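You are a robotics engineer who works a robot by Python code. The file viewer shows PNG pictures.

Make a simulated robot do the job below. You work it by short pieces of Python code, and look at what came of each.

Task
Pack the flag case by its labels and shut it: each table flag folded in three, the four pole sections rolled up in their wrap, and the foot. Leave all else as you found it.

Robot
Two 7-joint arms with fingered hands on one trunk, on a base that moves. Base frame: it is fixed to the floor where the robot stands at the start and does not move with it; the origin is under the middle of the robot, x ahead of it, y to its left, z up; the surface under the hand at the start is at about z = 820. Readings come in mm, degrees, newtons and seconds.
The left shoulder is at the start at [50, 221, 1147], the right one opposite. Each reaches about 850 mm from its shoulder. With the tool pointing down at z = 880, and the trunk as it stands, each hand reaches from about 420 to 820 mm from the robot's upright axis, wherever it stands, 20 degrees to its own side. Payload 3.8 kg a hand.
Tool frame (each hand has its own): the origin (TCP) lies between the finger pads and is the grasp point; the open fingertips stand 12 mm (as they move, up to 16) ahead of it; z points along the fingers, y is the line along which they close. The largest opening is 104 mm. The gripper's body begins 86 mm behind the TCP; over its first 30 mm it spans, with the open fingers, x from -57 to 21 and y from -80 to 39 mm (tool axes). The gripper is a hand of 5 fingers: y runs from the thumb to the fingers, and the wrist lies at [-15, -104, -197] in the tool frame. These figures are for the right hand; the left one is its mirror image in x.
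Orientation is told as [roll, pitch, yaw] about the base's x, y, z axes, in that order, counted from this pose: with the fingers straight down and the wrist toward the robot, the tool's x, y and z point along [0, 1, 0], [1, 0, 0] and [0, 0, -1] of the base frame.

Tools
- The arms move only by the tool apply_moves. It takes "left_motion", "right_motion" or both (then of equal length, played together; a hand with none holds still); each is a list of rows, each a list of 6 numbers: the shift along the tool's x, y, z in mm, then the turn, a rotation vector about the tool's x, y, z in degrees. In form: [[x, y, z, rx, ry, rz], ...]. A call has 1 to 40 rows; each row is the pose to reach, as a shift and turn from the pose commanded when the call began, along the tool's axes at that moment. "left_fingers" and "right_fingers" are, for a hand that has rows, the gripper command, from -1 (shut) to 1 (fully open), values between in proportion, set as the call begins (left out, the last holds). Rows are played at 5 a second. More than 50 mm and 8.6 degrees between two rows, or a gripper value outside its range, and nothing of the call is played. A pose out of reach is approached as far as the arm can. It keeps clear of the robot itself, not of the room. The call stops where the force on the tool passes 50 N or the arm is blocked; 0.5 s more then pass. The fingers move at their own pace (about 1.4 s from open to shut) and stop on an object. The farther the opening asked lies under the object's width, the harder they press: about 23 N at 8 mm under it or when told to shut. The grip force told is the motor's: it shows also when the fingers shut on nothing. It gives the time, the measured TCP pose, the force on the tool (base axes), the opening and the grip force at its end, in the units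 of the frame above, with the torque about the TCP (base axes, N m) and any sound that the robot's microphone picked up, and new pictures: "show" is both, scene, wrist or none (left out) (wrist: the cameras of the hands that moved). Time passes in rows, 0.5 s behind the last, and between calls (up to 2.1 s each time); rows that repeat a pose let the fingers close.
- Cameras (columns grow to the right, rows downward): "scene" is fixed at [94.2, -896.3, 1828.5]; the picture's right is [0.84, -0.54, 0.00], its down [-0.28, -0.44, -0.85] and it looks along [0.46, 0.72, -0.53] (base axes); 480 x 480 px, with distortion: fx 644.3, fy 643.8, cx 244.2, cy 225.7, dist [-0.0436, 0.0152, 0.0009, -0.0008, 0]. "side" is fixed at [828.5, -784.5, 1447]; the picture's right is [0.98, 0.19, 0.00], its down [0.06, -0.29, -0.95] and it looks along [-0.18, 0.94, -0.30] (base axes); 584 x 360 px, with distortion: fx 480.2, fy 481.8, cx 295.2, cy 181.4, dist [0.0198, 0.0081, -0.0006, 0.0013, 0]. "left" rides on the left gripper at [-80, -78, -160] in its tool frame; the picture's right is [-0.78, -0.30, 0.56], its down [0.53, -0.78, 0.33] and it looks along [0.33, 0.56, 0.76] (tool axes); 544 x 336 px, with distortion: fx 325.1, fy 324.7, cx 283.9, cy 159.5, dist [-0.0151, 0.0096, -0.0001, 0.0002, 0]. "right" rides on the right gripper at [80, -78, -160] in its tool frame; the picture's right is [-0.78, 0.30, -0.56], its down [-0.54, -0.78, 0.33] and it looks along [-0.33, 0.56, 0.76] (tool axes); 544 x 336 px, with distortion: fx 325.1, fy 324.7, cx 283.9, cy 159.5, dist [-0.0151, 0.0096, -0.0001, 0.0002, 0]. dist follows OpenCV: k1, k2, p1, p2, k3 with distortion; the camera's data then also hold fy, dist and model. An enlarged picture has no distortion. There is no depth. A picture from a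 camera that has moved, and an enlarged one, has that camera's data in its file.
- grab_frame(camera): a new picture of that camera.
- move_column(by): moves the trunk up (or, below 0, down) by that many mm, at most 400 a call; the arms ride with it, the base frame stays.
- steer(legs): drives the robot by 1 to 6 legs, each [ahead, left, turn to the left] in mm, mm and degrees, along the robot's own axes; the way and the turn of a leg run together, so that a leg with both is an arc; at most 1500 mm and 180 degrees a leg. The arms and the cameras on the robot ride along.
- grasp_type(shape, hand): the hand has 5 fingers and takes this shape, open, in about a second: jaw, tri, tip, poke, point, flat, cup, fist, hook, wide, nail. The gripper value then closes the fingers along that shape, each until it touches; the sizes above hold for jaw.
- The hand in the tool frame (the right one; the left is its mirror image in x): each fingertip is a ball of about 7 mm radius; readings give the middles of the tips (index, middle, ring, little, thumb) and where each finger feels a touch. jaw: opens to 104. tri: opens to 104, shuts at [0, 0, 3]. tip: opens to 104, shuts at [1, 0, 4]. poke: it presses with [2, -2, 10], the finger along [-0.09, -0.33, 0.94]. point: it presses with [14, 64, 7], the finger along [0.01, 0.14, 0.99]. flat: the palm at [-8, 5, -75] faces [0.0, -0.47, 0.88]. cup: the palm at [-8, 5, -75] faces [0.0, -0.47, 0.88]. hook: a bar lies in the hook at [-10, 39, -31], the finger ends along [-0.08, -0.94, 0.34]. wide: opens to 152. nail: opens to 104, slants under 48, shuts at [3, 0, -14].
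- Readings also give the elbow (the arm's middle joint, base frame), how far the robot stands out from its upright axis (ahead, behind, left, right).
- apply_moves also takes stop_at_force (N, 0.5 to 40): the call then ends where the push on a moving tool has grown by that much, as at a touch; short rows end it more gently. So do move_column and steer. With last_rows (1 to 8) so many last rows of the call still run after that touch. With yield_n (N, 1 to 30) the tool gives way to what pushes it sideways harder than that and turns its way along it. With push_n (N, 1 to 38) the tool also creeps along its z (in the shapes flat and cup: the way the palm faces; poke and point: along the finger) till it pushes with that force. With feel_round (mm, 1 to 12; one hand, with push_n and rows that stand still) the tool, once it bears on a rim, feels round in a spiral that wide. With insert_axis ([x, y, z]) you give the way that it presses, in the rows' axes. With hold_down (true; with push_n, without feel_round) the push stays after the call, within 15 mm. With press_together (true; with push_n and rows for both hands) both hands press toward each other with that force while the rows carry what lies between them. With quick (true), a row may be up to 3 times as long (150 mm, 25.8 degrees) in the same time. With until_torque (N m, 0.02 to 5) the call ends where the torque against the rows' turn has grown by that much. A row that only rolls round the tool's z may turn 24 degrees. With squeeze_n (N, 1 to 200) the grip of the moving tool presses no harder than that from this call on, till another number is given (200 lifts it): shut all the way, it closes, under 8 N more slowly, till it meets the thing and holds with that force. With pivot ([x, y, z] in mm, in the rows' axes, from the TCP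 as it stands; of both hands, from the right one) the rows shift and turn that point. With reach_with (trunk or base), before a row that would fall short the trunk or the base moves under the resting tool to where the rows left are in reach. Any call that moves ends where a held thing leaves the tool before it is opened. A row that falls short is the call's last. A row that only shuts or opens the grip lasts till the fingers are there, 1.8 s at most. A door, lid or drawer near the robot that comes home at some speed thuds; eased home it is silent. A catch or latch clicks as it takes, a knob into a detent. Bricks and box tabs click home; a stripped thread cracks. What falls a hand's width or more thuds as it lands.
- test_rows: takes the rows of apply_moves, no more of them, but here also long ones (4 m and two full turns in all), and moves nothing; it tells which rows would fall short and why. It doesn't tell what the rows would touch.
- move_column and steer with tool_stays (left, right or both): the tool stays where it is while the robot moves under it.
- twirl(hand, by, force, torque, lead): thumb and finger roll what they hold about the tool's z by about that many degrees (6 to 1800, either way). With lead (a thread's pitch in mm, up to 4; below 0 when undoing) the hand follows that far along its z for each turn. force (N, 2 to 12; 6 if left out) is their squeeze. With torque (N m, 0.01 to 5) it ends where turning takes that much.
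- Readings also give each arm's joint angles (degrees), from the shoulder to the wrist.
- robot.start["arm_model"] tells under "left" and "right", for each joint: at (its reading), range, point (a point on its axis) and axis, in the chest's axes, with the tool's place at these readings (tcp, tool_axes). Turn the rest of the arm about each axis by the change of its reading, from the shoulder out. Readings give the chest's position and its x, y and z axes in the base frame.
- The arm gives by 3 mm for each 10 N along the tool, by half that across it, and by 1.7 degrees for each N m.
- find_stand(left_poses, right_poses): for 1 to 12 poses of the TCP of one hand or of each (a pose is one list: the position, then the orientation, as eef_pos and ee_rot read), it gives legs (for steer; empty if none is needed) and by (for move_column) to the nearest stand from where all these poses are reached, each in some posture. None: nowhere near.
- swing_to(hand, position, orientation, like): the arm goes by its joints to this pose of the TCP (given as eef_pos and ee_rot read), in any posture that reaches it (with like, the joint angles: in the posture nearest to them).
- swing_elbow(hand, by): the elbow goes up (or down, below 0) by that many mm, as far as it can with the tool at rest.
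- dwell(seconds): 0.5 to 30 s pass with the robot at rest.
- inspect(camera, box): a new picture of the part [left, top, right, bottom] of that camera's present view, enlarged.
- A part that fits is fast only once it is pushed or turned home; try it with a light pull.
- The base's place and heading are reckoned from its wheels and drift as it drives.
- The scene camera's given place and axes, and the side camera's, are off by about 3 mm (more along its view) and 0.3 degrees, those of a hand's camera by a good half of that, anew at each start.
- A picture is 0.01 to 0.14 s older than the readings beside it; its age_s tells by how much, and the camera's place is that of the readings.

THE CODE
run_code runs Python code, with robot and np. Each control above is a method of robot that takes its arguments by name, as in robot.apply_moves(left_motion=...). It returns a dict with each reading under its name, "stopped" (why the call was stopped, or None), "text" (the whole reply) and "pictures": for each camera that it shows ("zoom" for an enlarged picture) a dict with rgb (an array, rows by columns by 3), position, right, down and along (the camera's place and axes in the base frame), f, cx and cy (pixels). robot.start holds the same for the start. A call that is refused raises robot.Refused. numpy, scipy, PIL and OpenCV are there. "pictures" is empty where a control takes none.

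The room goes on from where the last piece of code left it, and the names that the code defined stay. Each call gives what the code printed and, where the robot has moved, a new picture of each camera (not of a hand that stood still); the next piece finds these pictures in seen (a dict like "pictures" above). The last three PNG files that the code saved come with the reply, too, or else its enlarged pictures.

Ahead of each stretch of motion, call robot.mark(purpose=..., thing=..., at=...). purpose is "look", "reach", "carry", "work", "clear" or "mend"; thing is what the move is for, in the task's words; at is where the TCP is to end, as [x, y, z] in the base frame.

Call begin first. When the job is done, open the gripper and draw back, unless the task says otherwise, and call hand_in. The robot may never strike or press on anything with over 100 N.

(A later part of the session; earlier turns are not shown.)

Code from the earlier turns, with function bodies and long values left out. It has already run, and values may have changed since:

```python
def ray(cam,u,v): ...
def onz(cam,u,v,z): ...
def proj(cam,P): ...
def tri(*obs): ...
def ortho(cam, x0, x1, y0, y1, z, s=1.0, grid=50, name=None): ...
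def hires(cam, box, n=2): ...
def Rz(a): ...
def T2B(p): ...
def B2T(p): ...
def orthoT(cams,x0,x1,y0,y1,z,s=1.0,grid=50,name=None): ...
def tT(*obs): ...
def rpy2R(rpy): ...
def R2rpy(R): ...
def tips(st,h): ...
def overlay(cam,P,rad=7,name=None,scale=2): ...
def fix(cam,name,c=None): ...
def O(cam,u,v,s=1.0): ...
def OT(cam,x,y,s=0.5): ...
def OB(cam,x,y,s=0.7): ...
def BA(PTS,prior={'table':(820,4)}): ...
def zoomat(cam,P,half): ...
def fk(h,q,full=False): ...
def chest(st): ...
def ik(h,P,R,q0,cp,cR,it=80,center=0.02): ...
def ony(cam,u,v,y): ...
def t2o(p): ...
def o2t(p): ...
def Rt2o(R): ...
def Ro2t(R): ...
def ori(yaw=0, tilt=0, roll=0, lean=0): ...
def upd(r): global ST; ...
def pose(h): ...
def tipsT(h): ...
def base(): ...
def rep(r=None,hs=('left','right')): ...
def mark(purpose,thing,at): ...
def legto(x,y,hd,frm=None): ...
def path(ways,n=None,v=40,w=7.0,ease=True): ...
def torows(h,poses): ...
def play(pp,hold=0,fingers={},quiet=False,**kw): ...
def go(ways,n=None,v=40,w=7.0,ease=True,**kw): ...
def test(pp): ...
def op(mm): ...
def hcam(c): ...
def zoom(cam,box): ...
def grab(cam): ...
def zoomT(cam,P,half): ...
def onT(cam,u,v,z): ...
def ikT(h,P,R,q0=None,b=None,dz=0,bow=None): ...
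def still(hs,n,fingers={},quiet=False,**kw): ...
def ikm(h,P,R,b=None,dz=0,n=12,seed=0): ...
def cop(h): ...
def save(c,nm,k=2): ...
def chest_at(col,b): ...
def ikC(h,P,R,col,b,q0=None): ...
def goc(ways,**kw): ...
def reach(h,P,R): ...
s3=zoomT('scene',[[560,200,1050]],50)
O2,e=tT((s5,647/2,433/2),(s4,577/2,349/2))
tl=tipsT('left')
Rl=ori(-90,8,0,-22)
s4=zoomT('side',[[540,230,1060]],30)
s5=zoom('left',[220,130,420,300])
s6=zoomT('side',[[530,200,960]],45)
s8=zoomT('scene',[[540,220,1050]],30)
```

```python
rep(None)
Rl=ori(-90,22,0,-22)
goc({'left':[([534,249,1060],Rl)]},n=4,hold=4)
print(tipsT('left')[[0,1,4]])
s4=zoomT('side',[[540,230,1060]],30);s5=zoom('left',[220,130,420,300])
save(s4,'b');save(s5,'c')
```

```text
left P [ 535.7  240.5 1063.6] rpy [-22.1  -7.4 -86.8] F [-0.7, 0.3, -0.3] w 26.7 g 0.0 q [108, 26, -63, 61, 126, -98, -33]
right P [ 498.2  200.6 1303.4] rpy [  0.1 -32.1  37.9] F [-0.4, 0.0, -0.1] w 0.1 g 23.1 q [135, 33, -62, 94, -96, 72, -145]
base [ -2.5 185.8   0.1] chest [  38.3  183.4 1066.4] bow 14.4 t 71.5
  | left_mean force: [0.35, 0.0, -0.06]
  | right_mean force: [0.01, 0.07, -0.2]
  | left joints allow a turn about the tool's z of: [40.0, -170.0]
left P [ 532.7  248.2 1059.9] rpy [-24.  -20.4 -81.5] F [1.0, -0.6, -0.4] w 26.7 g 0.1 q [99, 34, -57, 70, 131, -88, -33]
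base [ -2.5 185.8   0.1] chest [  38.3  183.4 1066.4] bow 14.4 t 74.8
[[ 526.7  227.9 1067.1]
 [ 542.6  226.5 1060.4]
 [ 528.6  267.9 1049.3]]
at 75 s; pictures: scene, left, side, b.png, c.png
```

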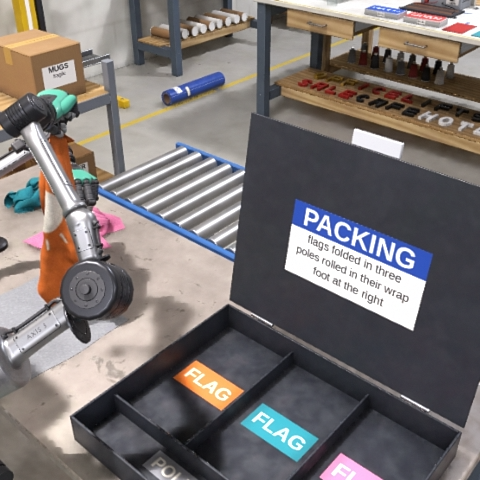

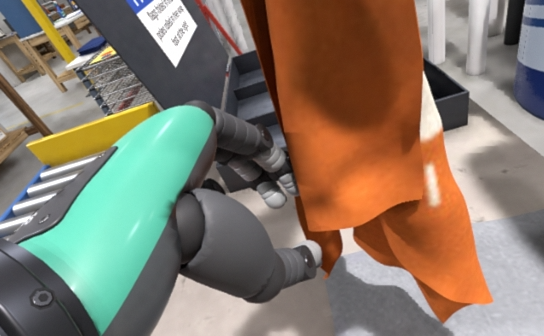

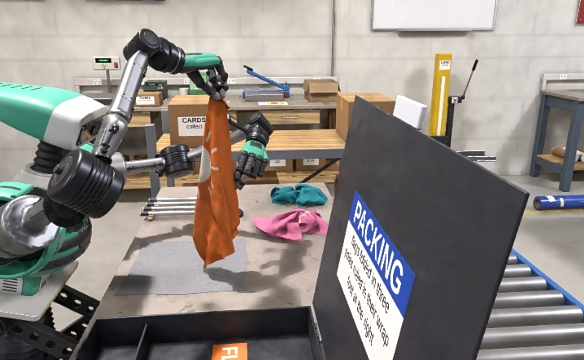

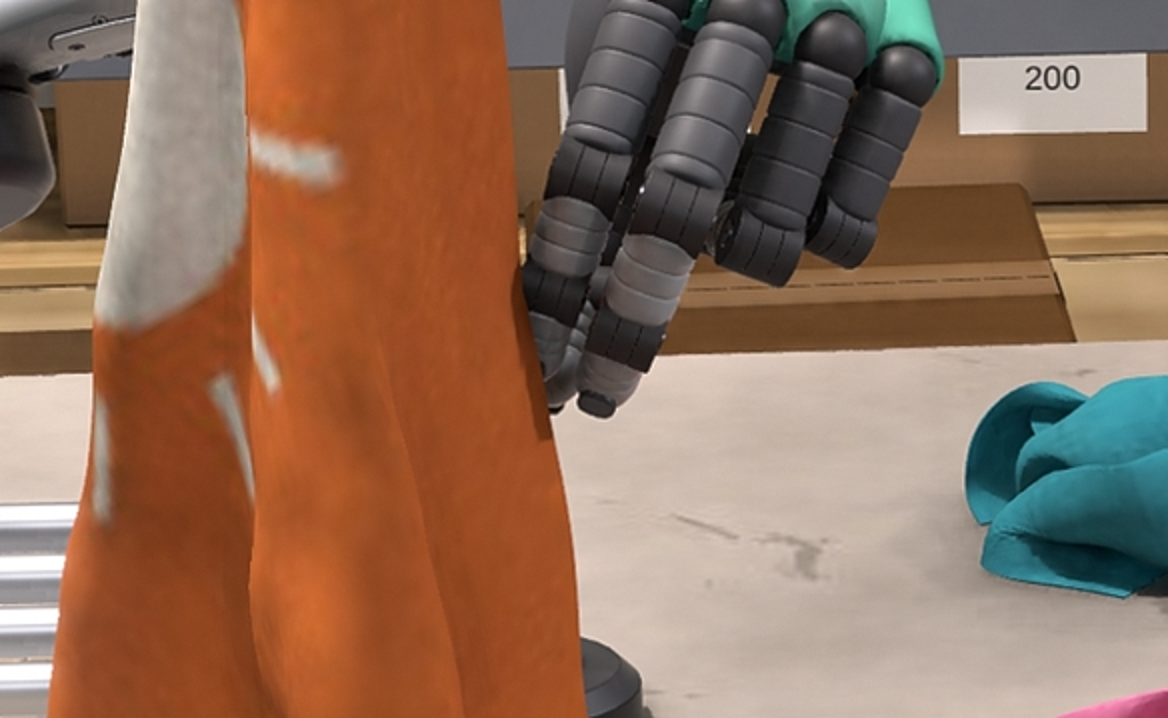

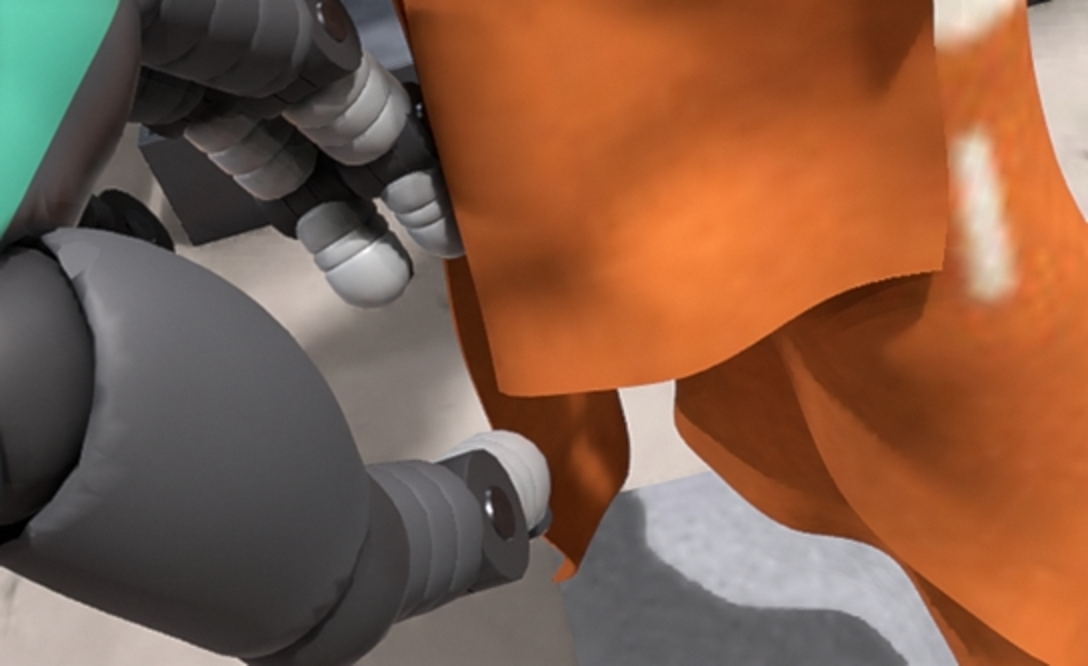

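```python
mark('mend','orange flag',[568,238,1058])
Rl=ori(-90,25,0,-24)
goc({'left':[([568,238,1056],Rl)]},n=4,hold=7)
print(tipsT('left')[[0,1,4]])
s4=zoomT('side',[[545,225,1010]],42);s5=zoom('left',[260,110,500,320]);s3=zoomT('scene',[[545,215,1000]],50)
save(s4,'b');save(s5,'c');save(s3,'a')
```

```text
| left_mean force: [-0.01, -0.13, 0.11]
  | right_mean force: [0.02, -0.1, -0.31]
  | left joints allow a turn about the tool's z of: [30.0, -160.0]
left P [ 568.8  238.8 1055.4] rpy [-26.1 -22.6 -79.4] F [-0.3, -0.5, 0.6] w 26.7 g 0.1 q [101, 28, -59, 58, 132, -89, -37]
base [ -2.5 185.8   0.1] chest [  39.5  183.4 1065.5] bow 14.6 t 77.4
[[ 563.5  218.7 1063.6]
 [ 579.2  217.4 1056.5]
 [ 564.   257.9 1044.1]]
at 78 s; pictures: scene, left, side, b.png, c.png, a.png
```

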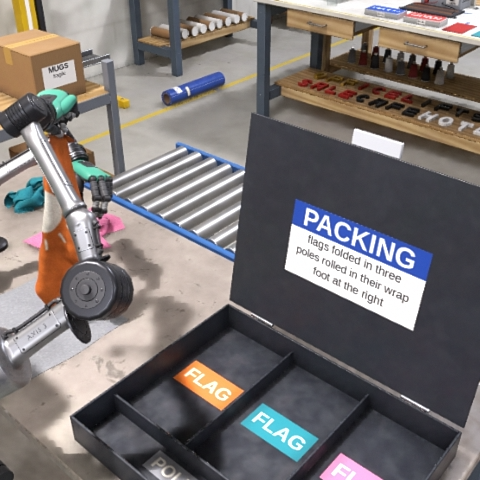

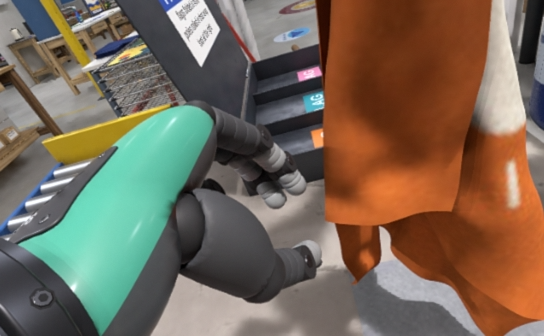

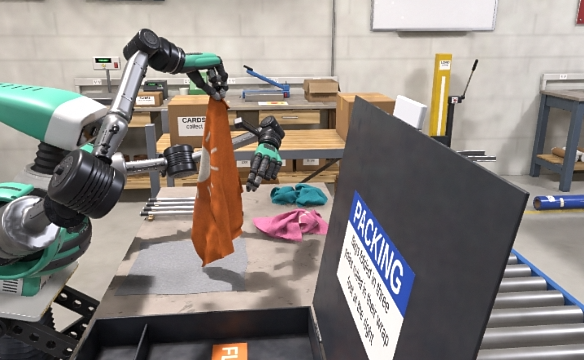

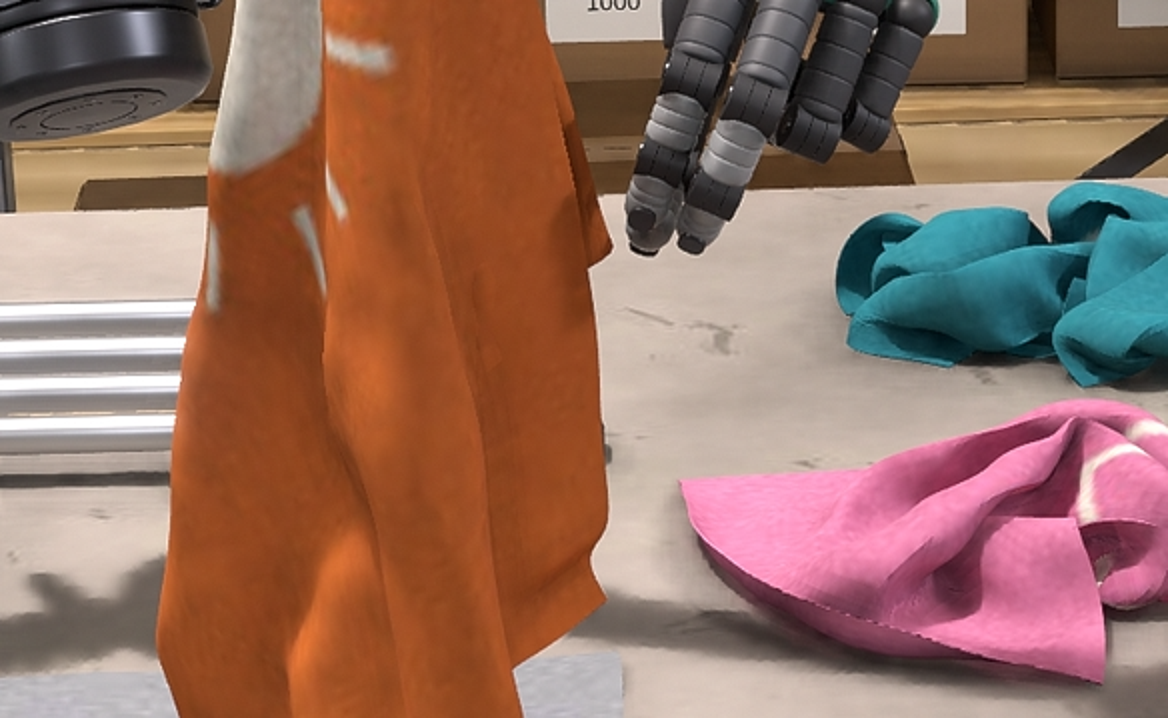

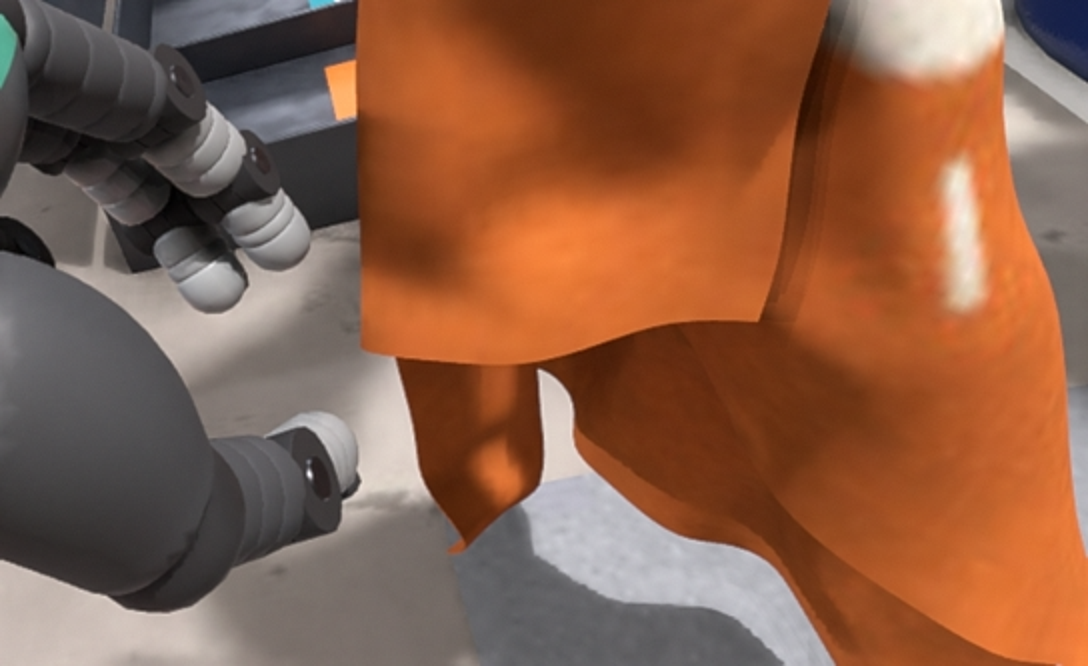

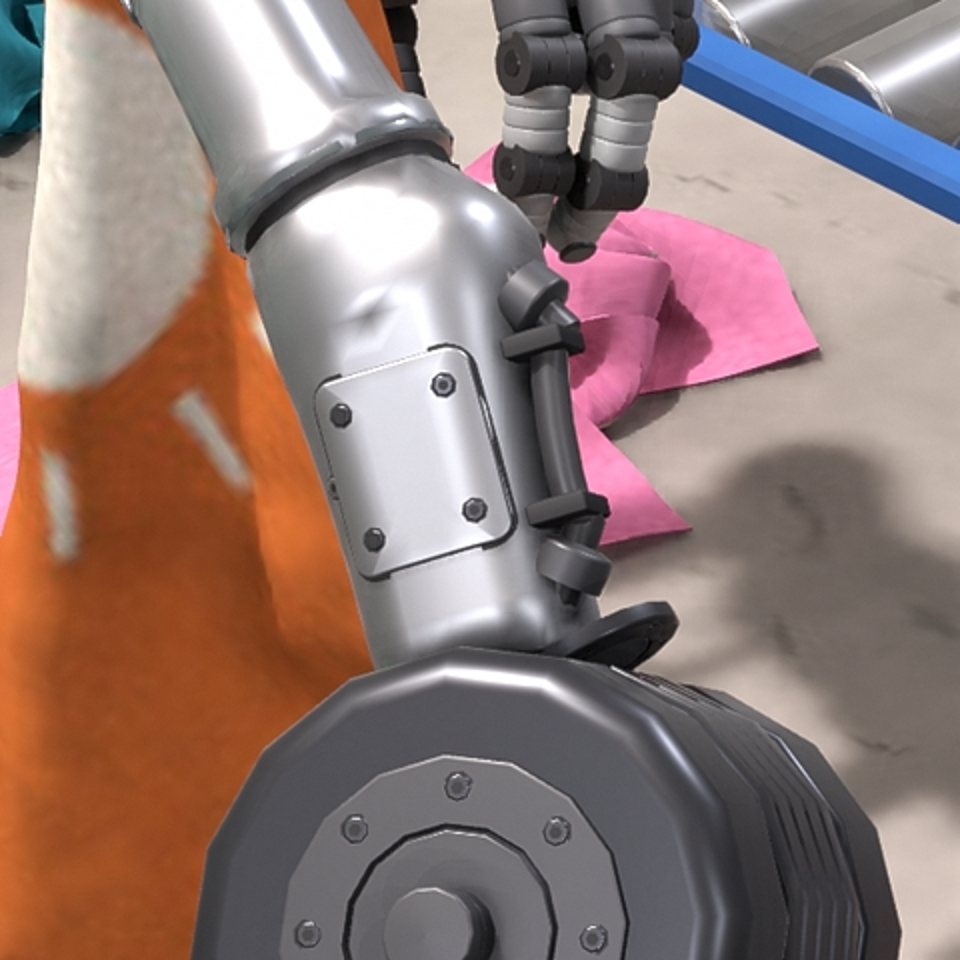

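```python
tl=tipsT('left')
print('side pred',proj(s4,T2B(tl[[0,1,4]]))*2,'left pred',proj(s5,T2B(tl[[0,1,4]]))*2)
print('index tri',tT((s5,281/2,240/2),(s4,645/2,207/2)),'middle tri',tT((s5,216/2,283/2),(s4,697/2,228/2)))
print('O2',tT((s5,362/2,349/2),(s4,613/2,250/2)))
print('O4',tT((s5,447/2,552/2),(s4,607/2,599/2)))
# closest approach of edge rays: flap edge seen in both cameras
def curve_tri(cA,ptsA,cB,polyB):
    out=[]
    polyB=np.array(polyB,float)/2
    dense=np.concatenate([np.linspace(polyB[i],polyB[i+1],40) for i in range(len(polyB)-1)])
    for u,v in ptsA:
        best=min(((tri((cA,u/2,v/2),(cB,*b))) for b in dense),key=lambda t:t[1][0]);out.append((B2T(best[0]).round(),best[1][0]))
    return out
print(curve_tri(s4,[(600,210),(588,170),(575,125)],s5,[(362,349),(360,200),(358,0)]))
for i in range(3):
    a=zoom('left',[260,110,500,320]);m=(a['rgb'][...,0].astype(int)-a['rgb'][...,2]>60);print(np.argmax(m[165]),np.argmax(m[100]))
```

```text
side pred [[643.7 201.1]
 [696.1 223. ]
 [647.2 222.1]] left pred [[265.8 244.4]
 [199.5 283.3]
 [302.6 468.9]]
index tri (array([ 562.3,  216.5, 1062.2]), [1.6, 1.6]) middle tri (array([ 577.8,  216.3, 1054.9]), [1.6, 1.6])
O2 (array([ 551.7,  232.2, 1043.6]), [1.8, 1.8])
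O4 (array([546.4, 209.1, 937.3]), [2.1, 2.1])
[(array([ 549.,  242., 1054.]), 0.2), (array([ 547.,  241., 1067.]), 0.0), (array([ 543.,  237., 1083.]), 0.0)]
194 205
194 205
194 205
at 79 s; pictures: 175_zoom.png, 176_zoom.png, 177_zoom.png
```

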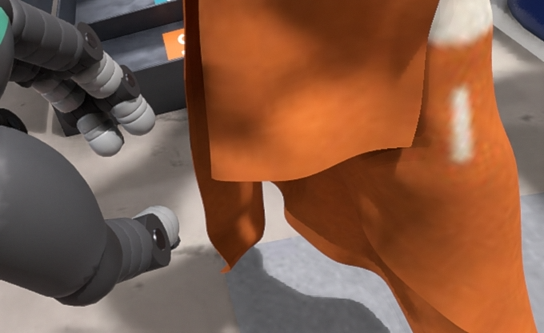

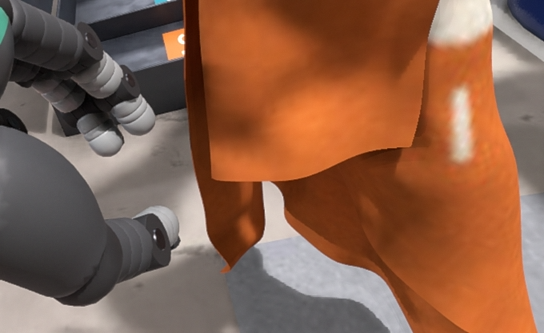

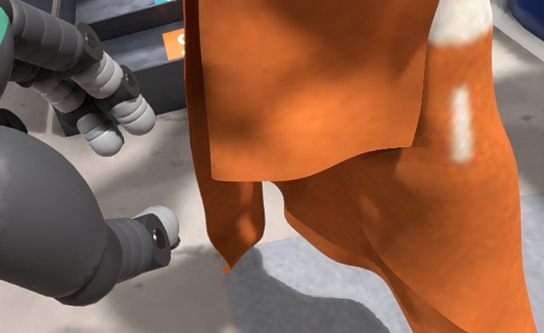

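```python
s4=zoomT('side',[[545,225,1010]],42);s5=zoom('left',[260,110,500,320])
save(s4,'b');save(s5,'c')
m=(s5['rgb'][...,0].astype(int)-s5['rgb'][...,2]>60);print(np.argmax(m[165]),np.argmax(m[100]))
```

```text
194 205
at 79 s; pictures: b.png, c.png
```

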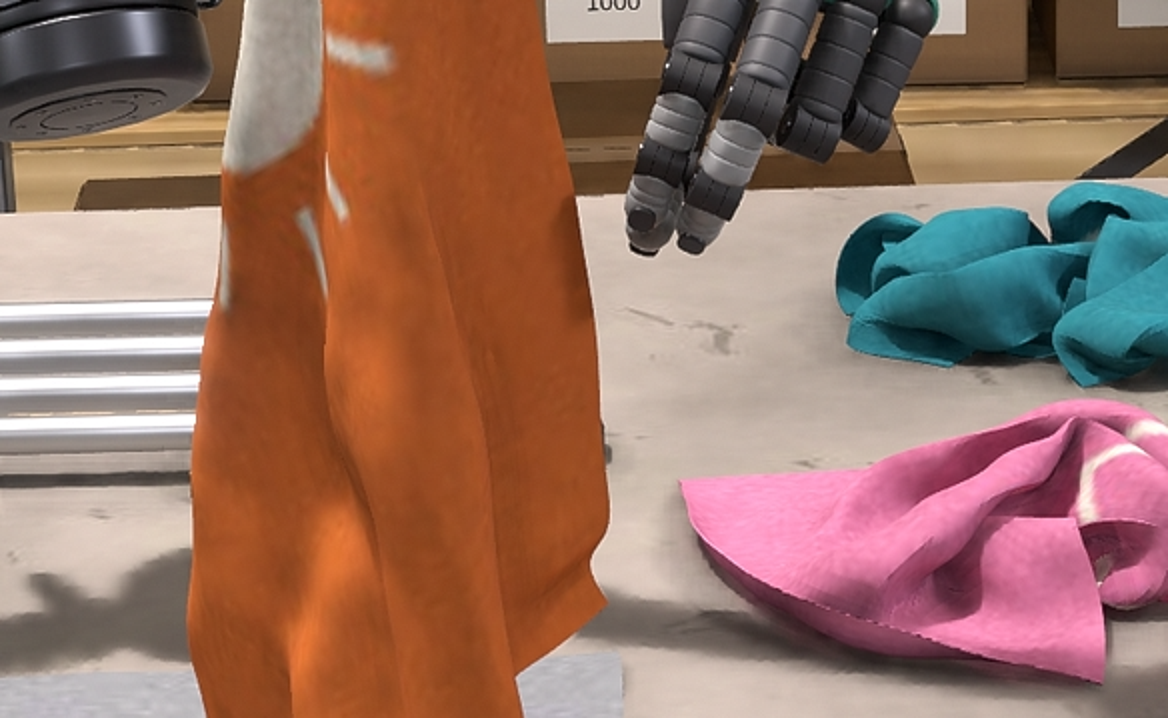

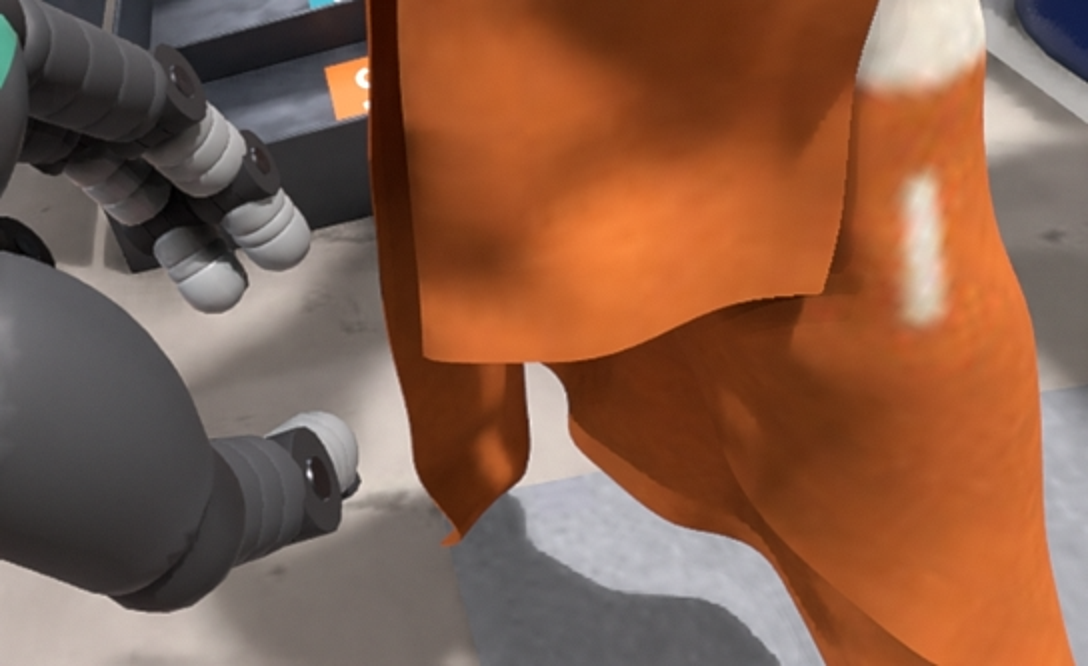

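```python
mark('reach','orange flag',[528,238,1054])
Rl=ori(-90,26,0,-26)
goc({'left':[([528,238.5,1054],Rl)]},n=5,hold=2)
print(tipsT('left')[[0,1,4]])
s4=zoomT('side',[[540,230,1050]],30);s5=zoom('left',[220,130,420,300])
save(s4,'b');save(s5,'c')
```

```text
| left_mean force: [-0.12, -0.18, -0.01]
  | right_mean force: [-0.02, 0.09, -0.33]
  | left joints allow a turn about the tool's z of: [50.0, -170.0]
left P [ 526.3  236.1 1054.5] rpy [-28.2 -23.6 -77.9] F [0.2, 1.5, 0.0] w 26.7 g 0.1 q [96, 36, -56, 74, 134, -83, -31]
base [ -2.5 185.8   0.1] chest [  39.5  183.3 1065.5] bow 14.6 t 80.1
[[ 521.6  216.1 1063.3]
 [ 537.   214.8 1055.8]
 [ 521.   254.9 1042.9]]
at 80 s; pictures: scene, left, side, b.png, c.png
```

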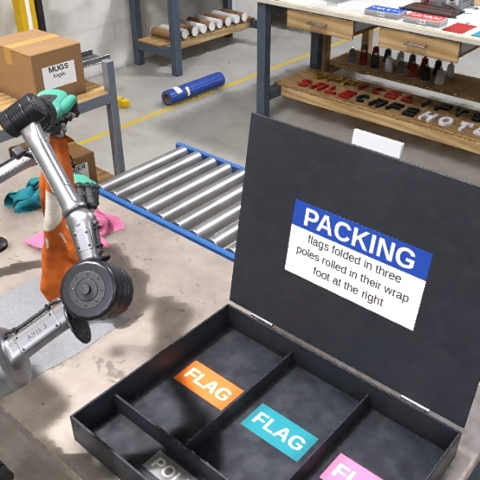

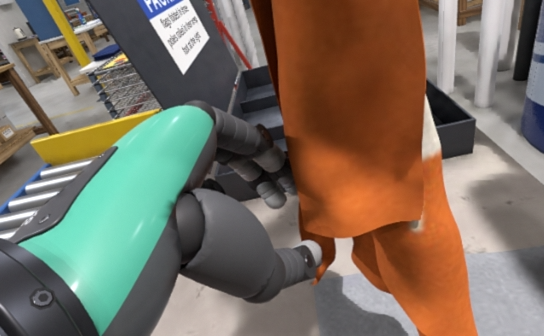

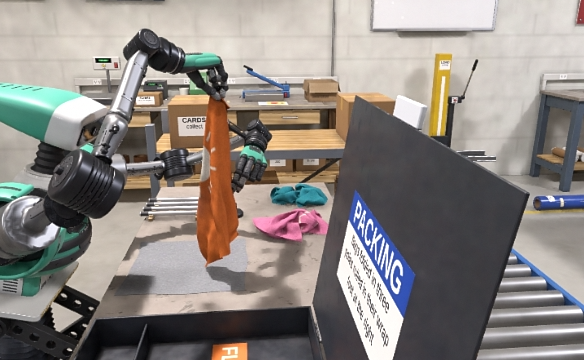

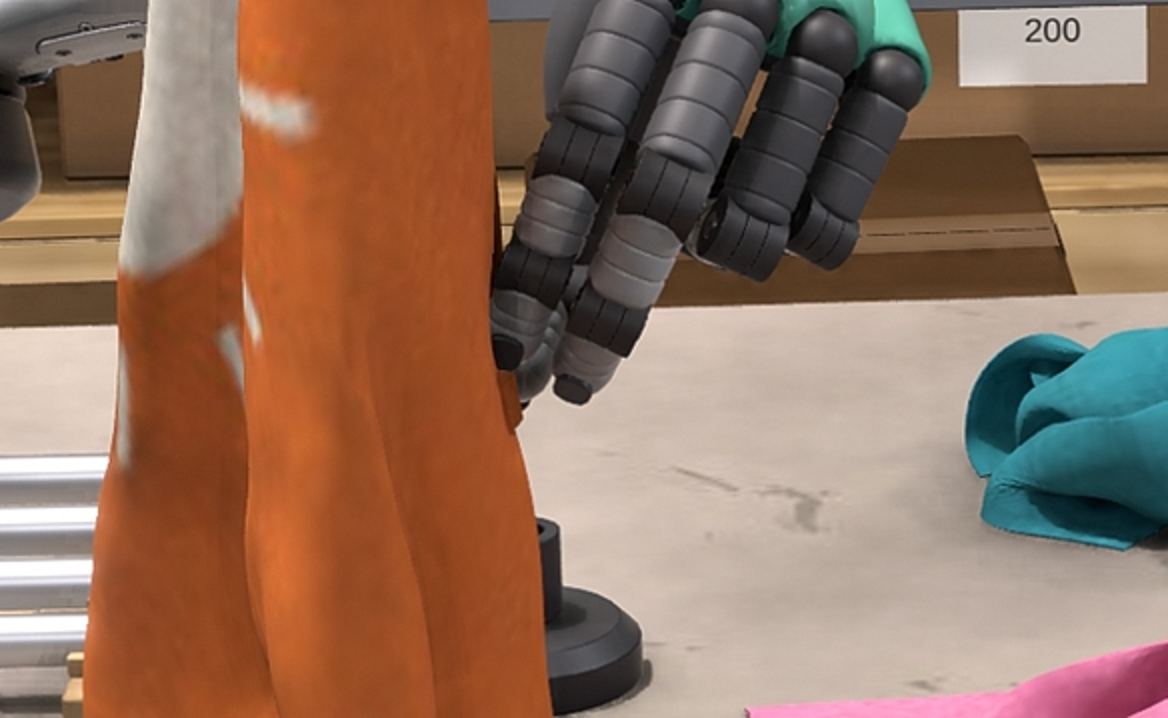

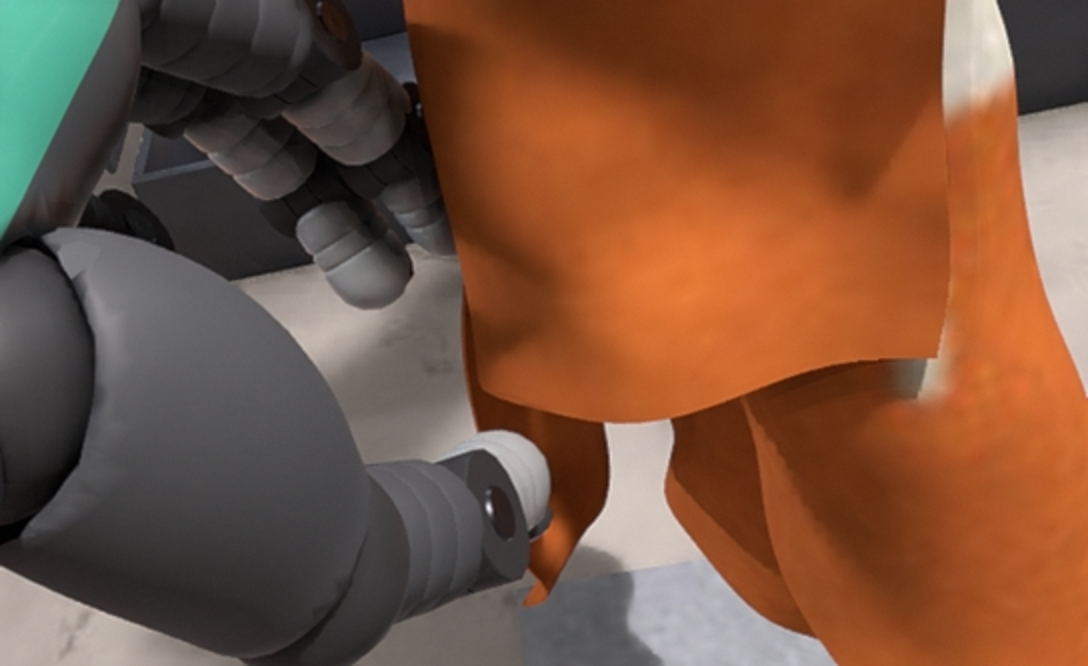

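```python
P,R=pose('left');it=tipsT('left')[0]
M=Rz(np.radians(14));R2=M@R;P2=it+[-10,8,-3]+M@(P-it)
goc({'left':[(P2,R2)]},n=3,hold=4)
print(tipsT('left')[[0,1,4]])
s4=zoomT('side',[[530,230,1050]],30);s5=zoom('left',[220,130,420,300])
save(s4,'b');save(s5,'c')
```

```text
| left_mean force: [-0.03, 0.12, 0.23]
  | right_mean force: [0.06, -0.06, -0.05]
  | left joints allow a turn about the tool's z of: [70.0, -180.0]
left P [ 512.3  246.2 1051.9] rpy [-28.2 -23.6 -64. ] F [0.1, 0.7, -0.7] w 26.7 g 0.1 q [93, 48, -57, 92, 130, -68, -19]
base [ -2.5 185.8   0.1] chest [  39.1  183.4 1066. ] bow 14.5 t 83.3
[[ 512.5  225.7 1060.7]
 [ 527.8  228.2 1053.2]
 [ 502.6  263.2 1040.3]]
at 83 s; pictures: scene, left, side, b.png, c.png
```

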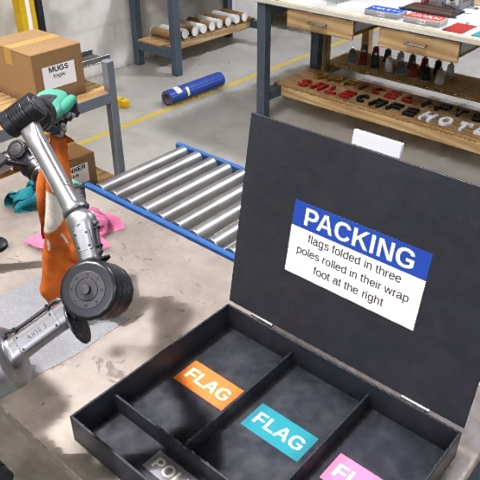

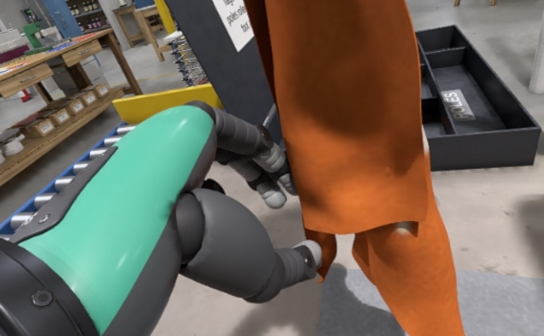

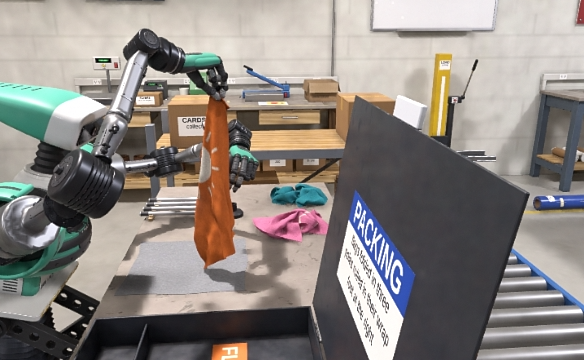

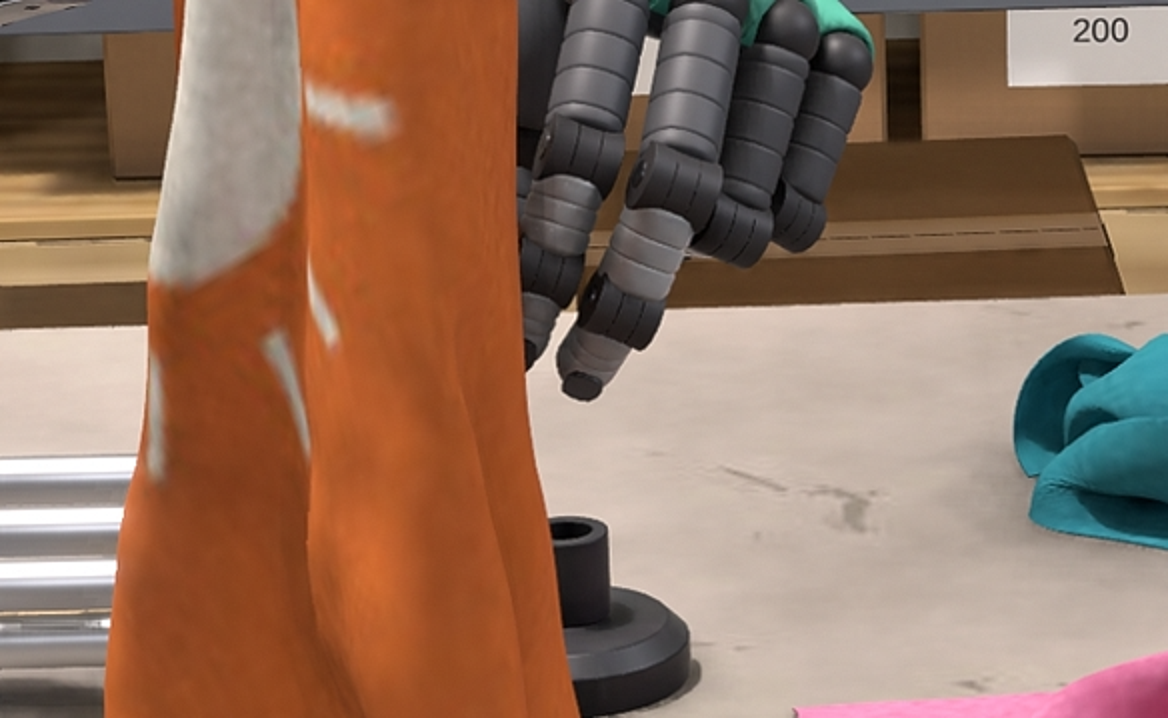

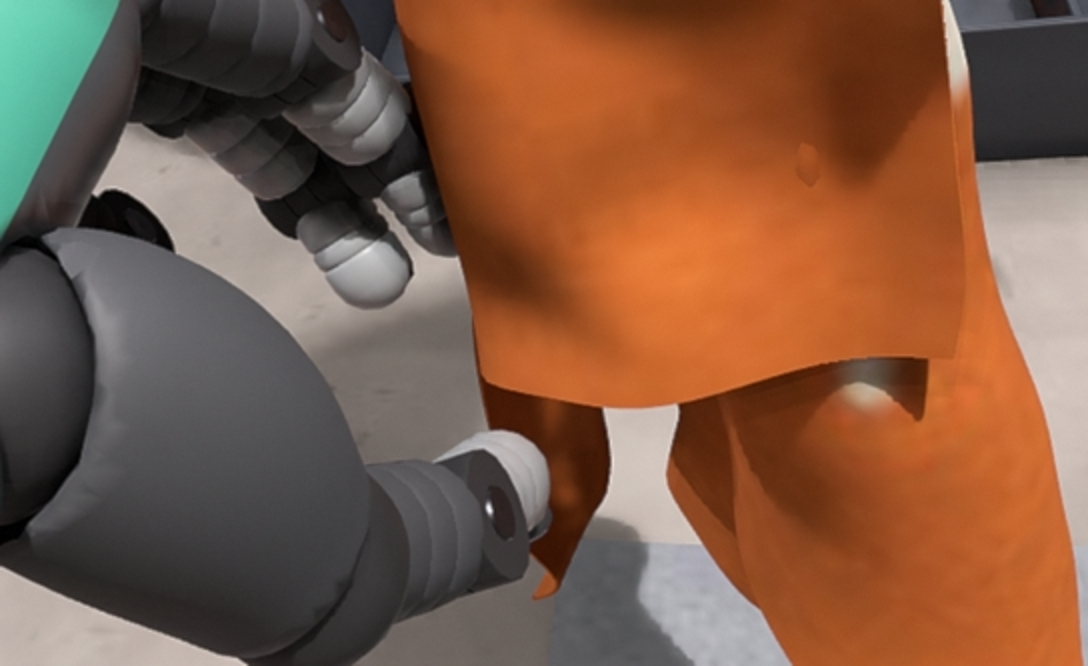

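```python
mark('mend','orange flag',[645,255,1165])
goc({'right':[([503,195,1303],ori(37,32)),([570,110,1303],ori(30,32)),([650,25,1292],ori(22,30)),([652,60,1222],ori(24,28)),([650,145,1178],ori(30,26)),([645,255,1165],ori(36,25))],
     'left':[([560,262,1055],ori(-72,20,0,-24)),([600,330,1050],ori(-55,15,-15,-15)),([615,390,1035],ori(-40,10,-30,-5)),([625,420,1010],ori(-30,5,-38)),([632,445,985],ori(-22,2,-43)),([635,455,975],ori(-20,0,-45))]},v=26,w=6,hold=3,fingers={'left':op(45)})
s3=zoomT('scene',[[645,200,980]],85);s4=zoomT('side',[[645,200,980]],75);s5=grab('left')
save(s3,'a');save(s4,'b');save(s5,'c')
```

```text
| left_mean force: [0.0, 0.08, 0.45]
  | right_mean force: [-0.03, 0.22, -0.09]
  | left joints allow a turn about the tool's z of: [40.0, -100.0]
  | right joints allow a turn about the tool's z of: [100.0, -10.0]
right P [ 646.4  253.5 1165. ] rpy [ -0.5 -25.   36. ] F [-0.2, -0.8, 0.2] w 0.1 g 22.6 q [123, 20, -73, 76, -105, 60, -153]
left P [634.2 455.3 975.4] rpy [-44.9   0.  -20.2] F [0.0, 0.1, 0.0] w 43.4 g 0.1 q [96, 55, -65, 63, 124, -73, -2]
base [ -2.5 185.8   0.1] chest [  39.6  184.2 1063.7] bow 14.7 t 88.9
at 89 s; pictures: scene, right, left, side, a.png, b.png, c.png
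```

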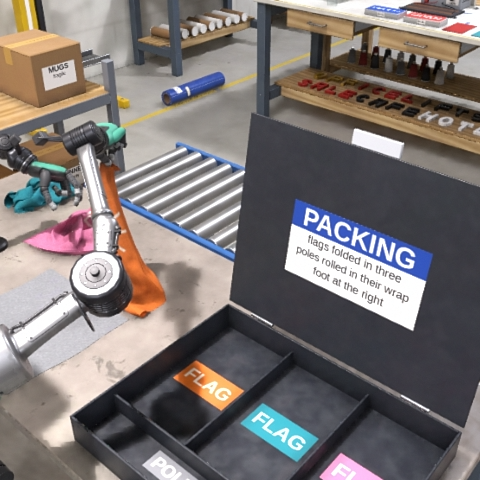

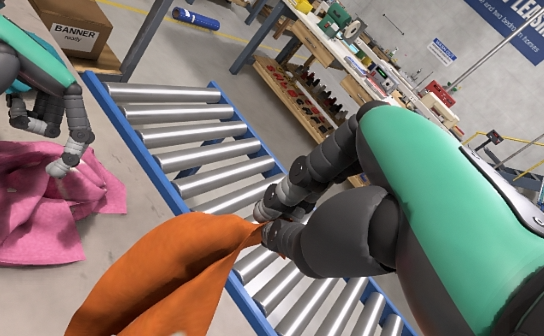

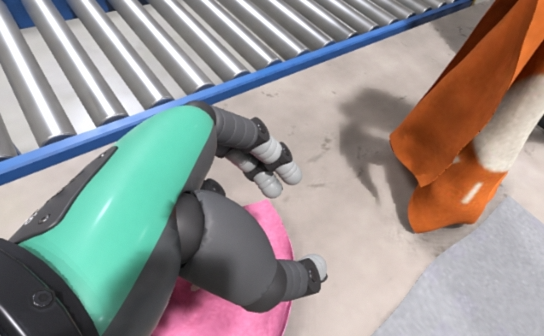

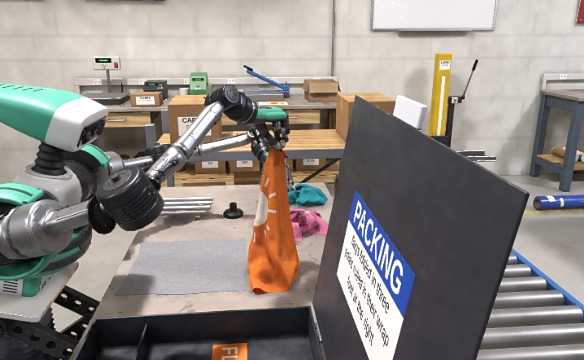

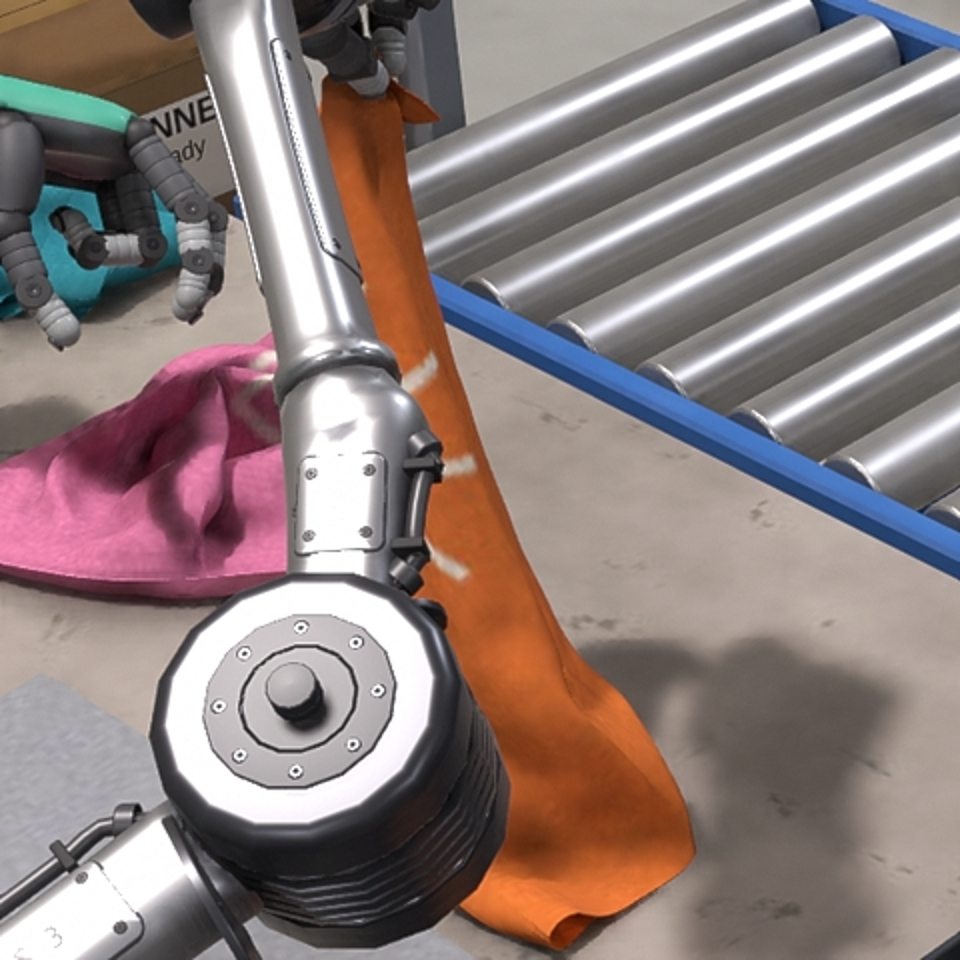

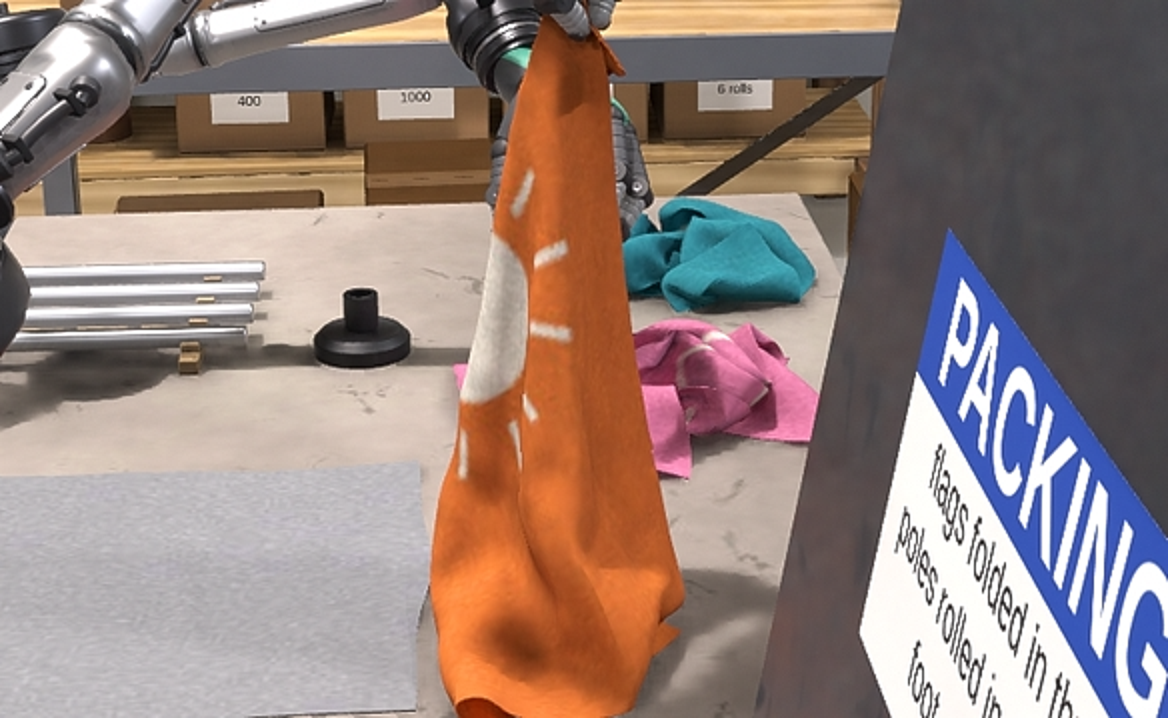

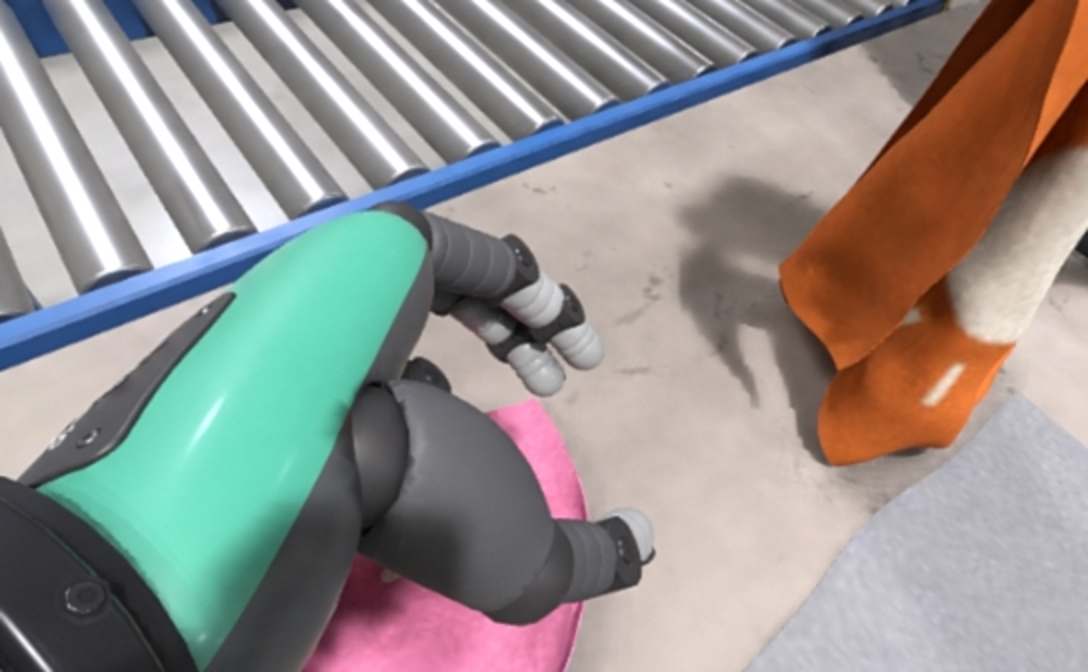

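```python
def onsph(cam,u,v,C,r):
    o,d=ray(cam,u,v);o=B2T(o);d=B2T(d);m=o-C;b=m@d;disc=b*b-(m@m-r*r)
    return [(o+d*t).round(1) for t in(-b-np.sqrt(disc),-b+np.sqrt(disc))] if disc>0 else None
ap=pose('right')[0];r0=np.linalg.norm(np.array([551.7,232.2,1043.6])-[498.2,200.6,1303.4]);print(r0)
s5=zoom('left',[350,40,544,240]);save(s5,'a')
s6=zoom('right',[0,180,260,336]);save(s6,'b')
g=grab('left')
for u,v in[(780,268),(784,300),(838,370)]: print(onsph(g,u/2,v/2,ap,r0))
orthoT(g,540,800,60,400,820,s=3,grid=20,name='c.png')
```

```text
267.1270297068421
[array([ 589. ,  510.8, 1121.9]), array([678.7, 261.3, 899.9])]
[array([ 588.1,  510.2, 1120. ]), array([661.9, 277.4, 899.4])]
[array([ 583.9,  508.8, 1117.5]), array([615.8, 291.7, 902.4])]
at 92 s; pictures: a.png, b.png, c.png
```

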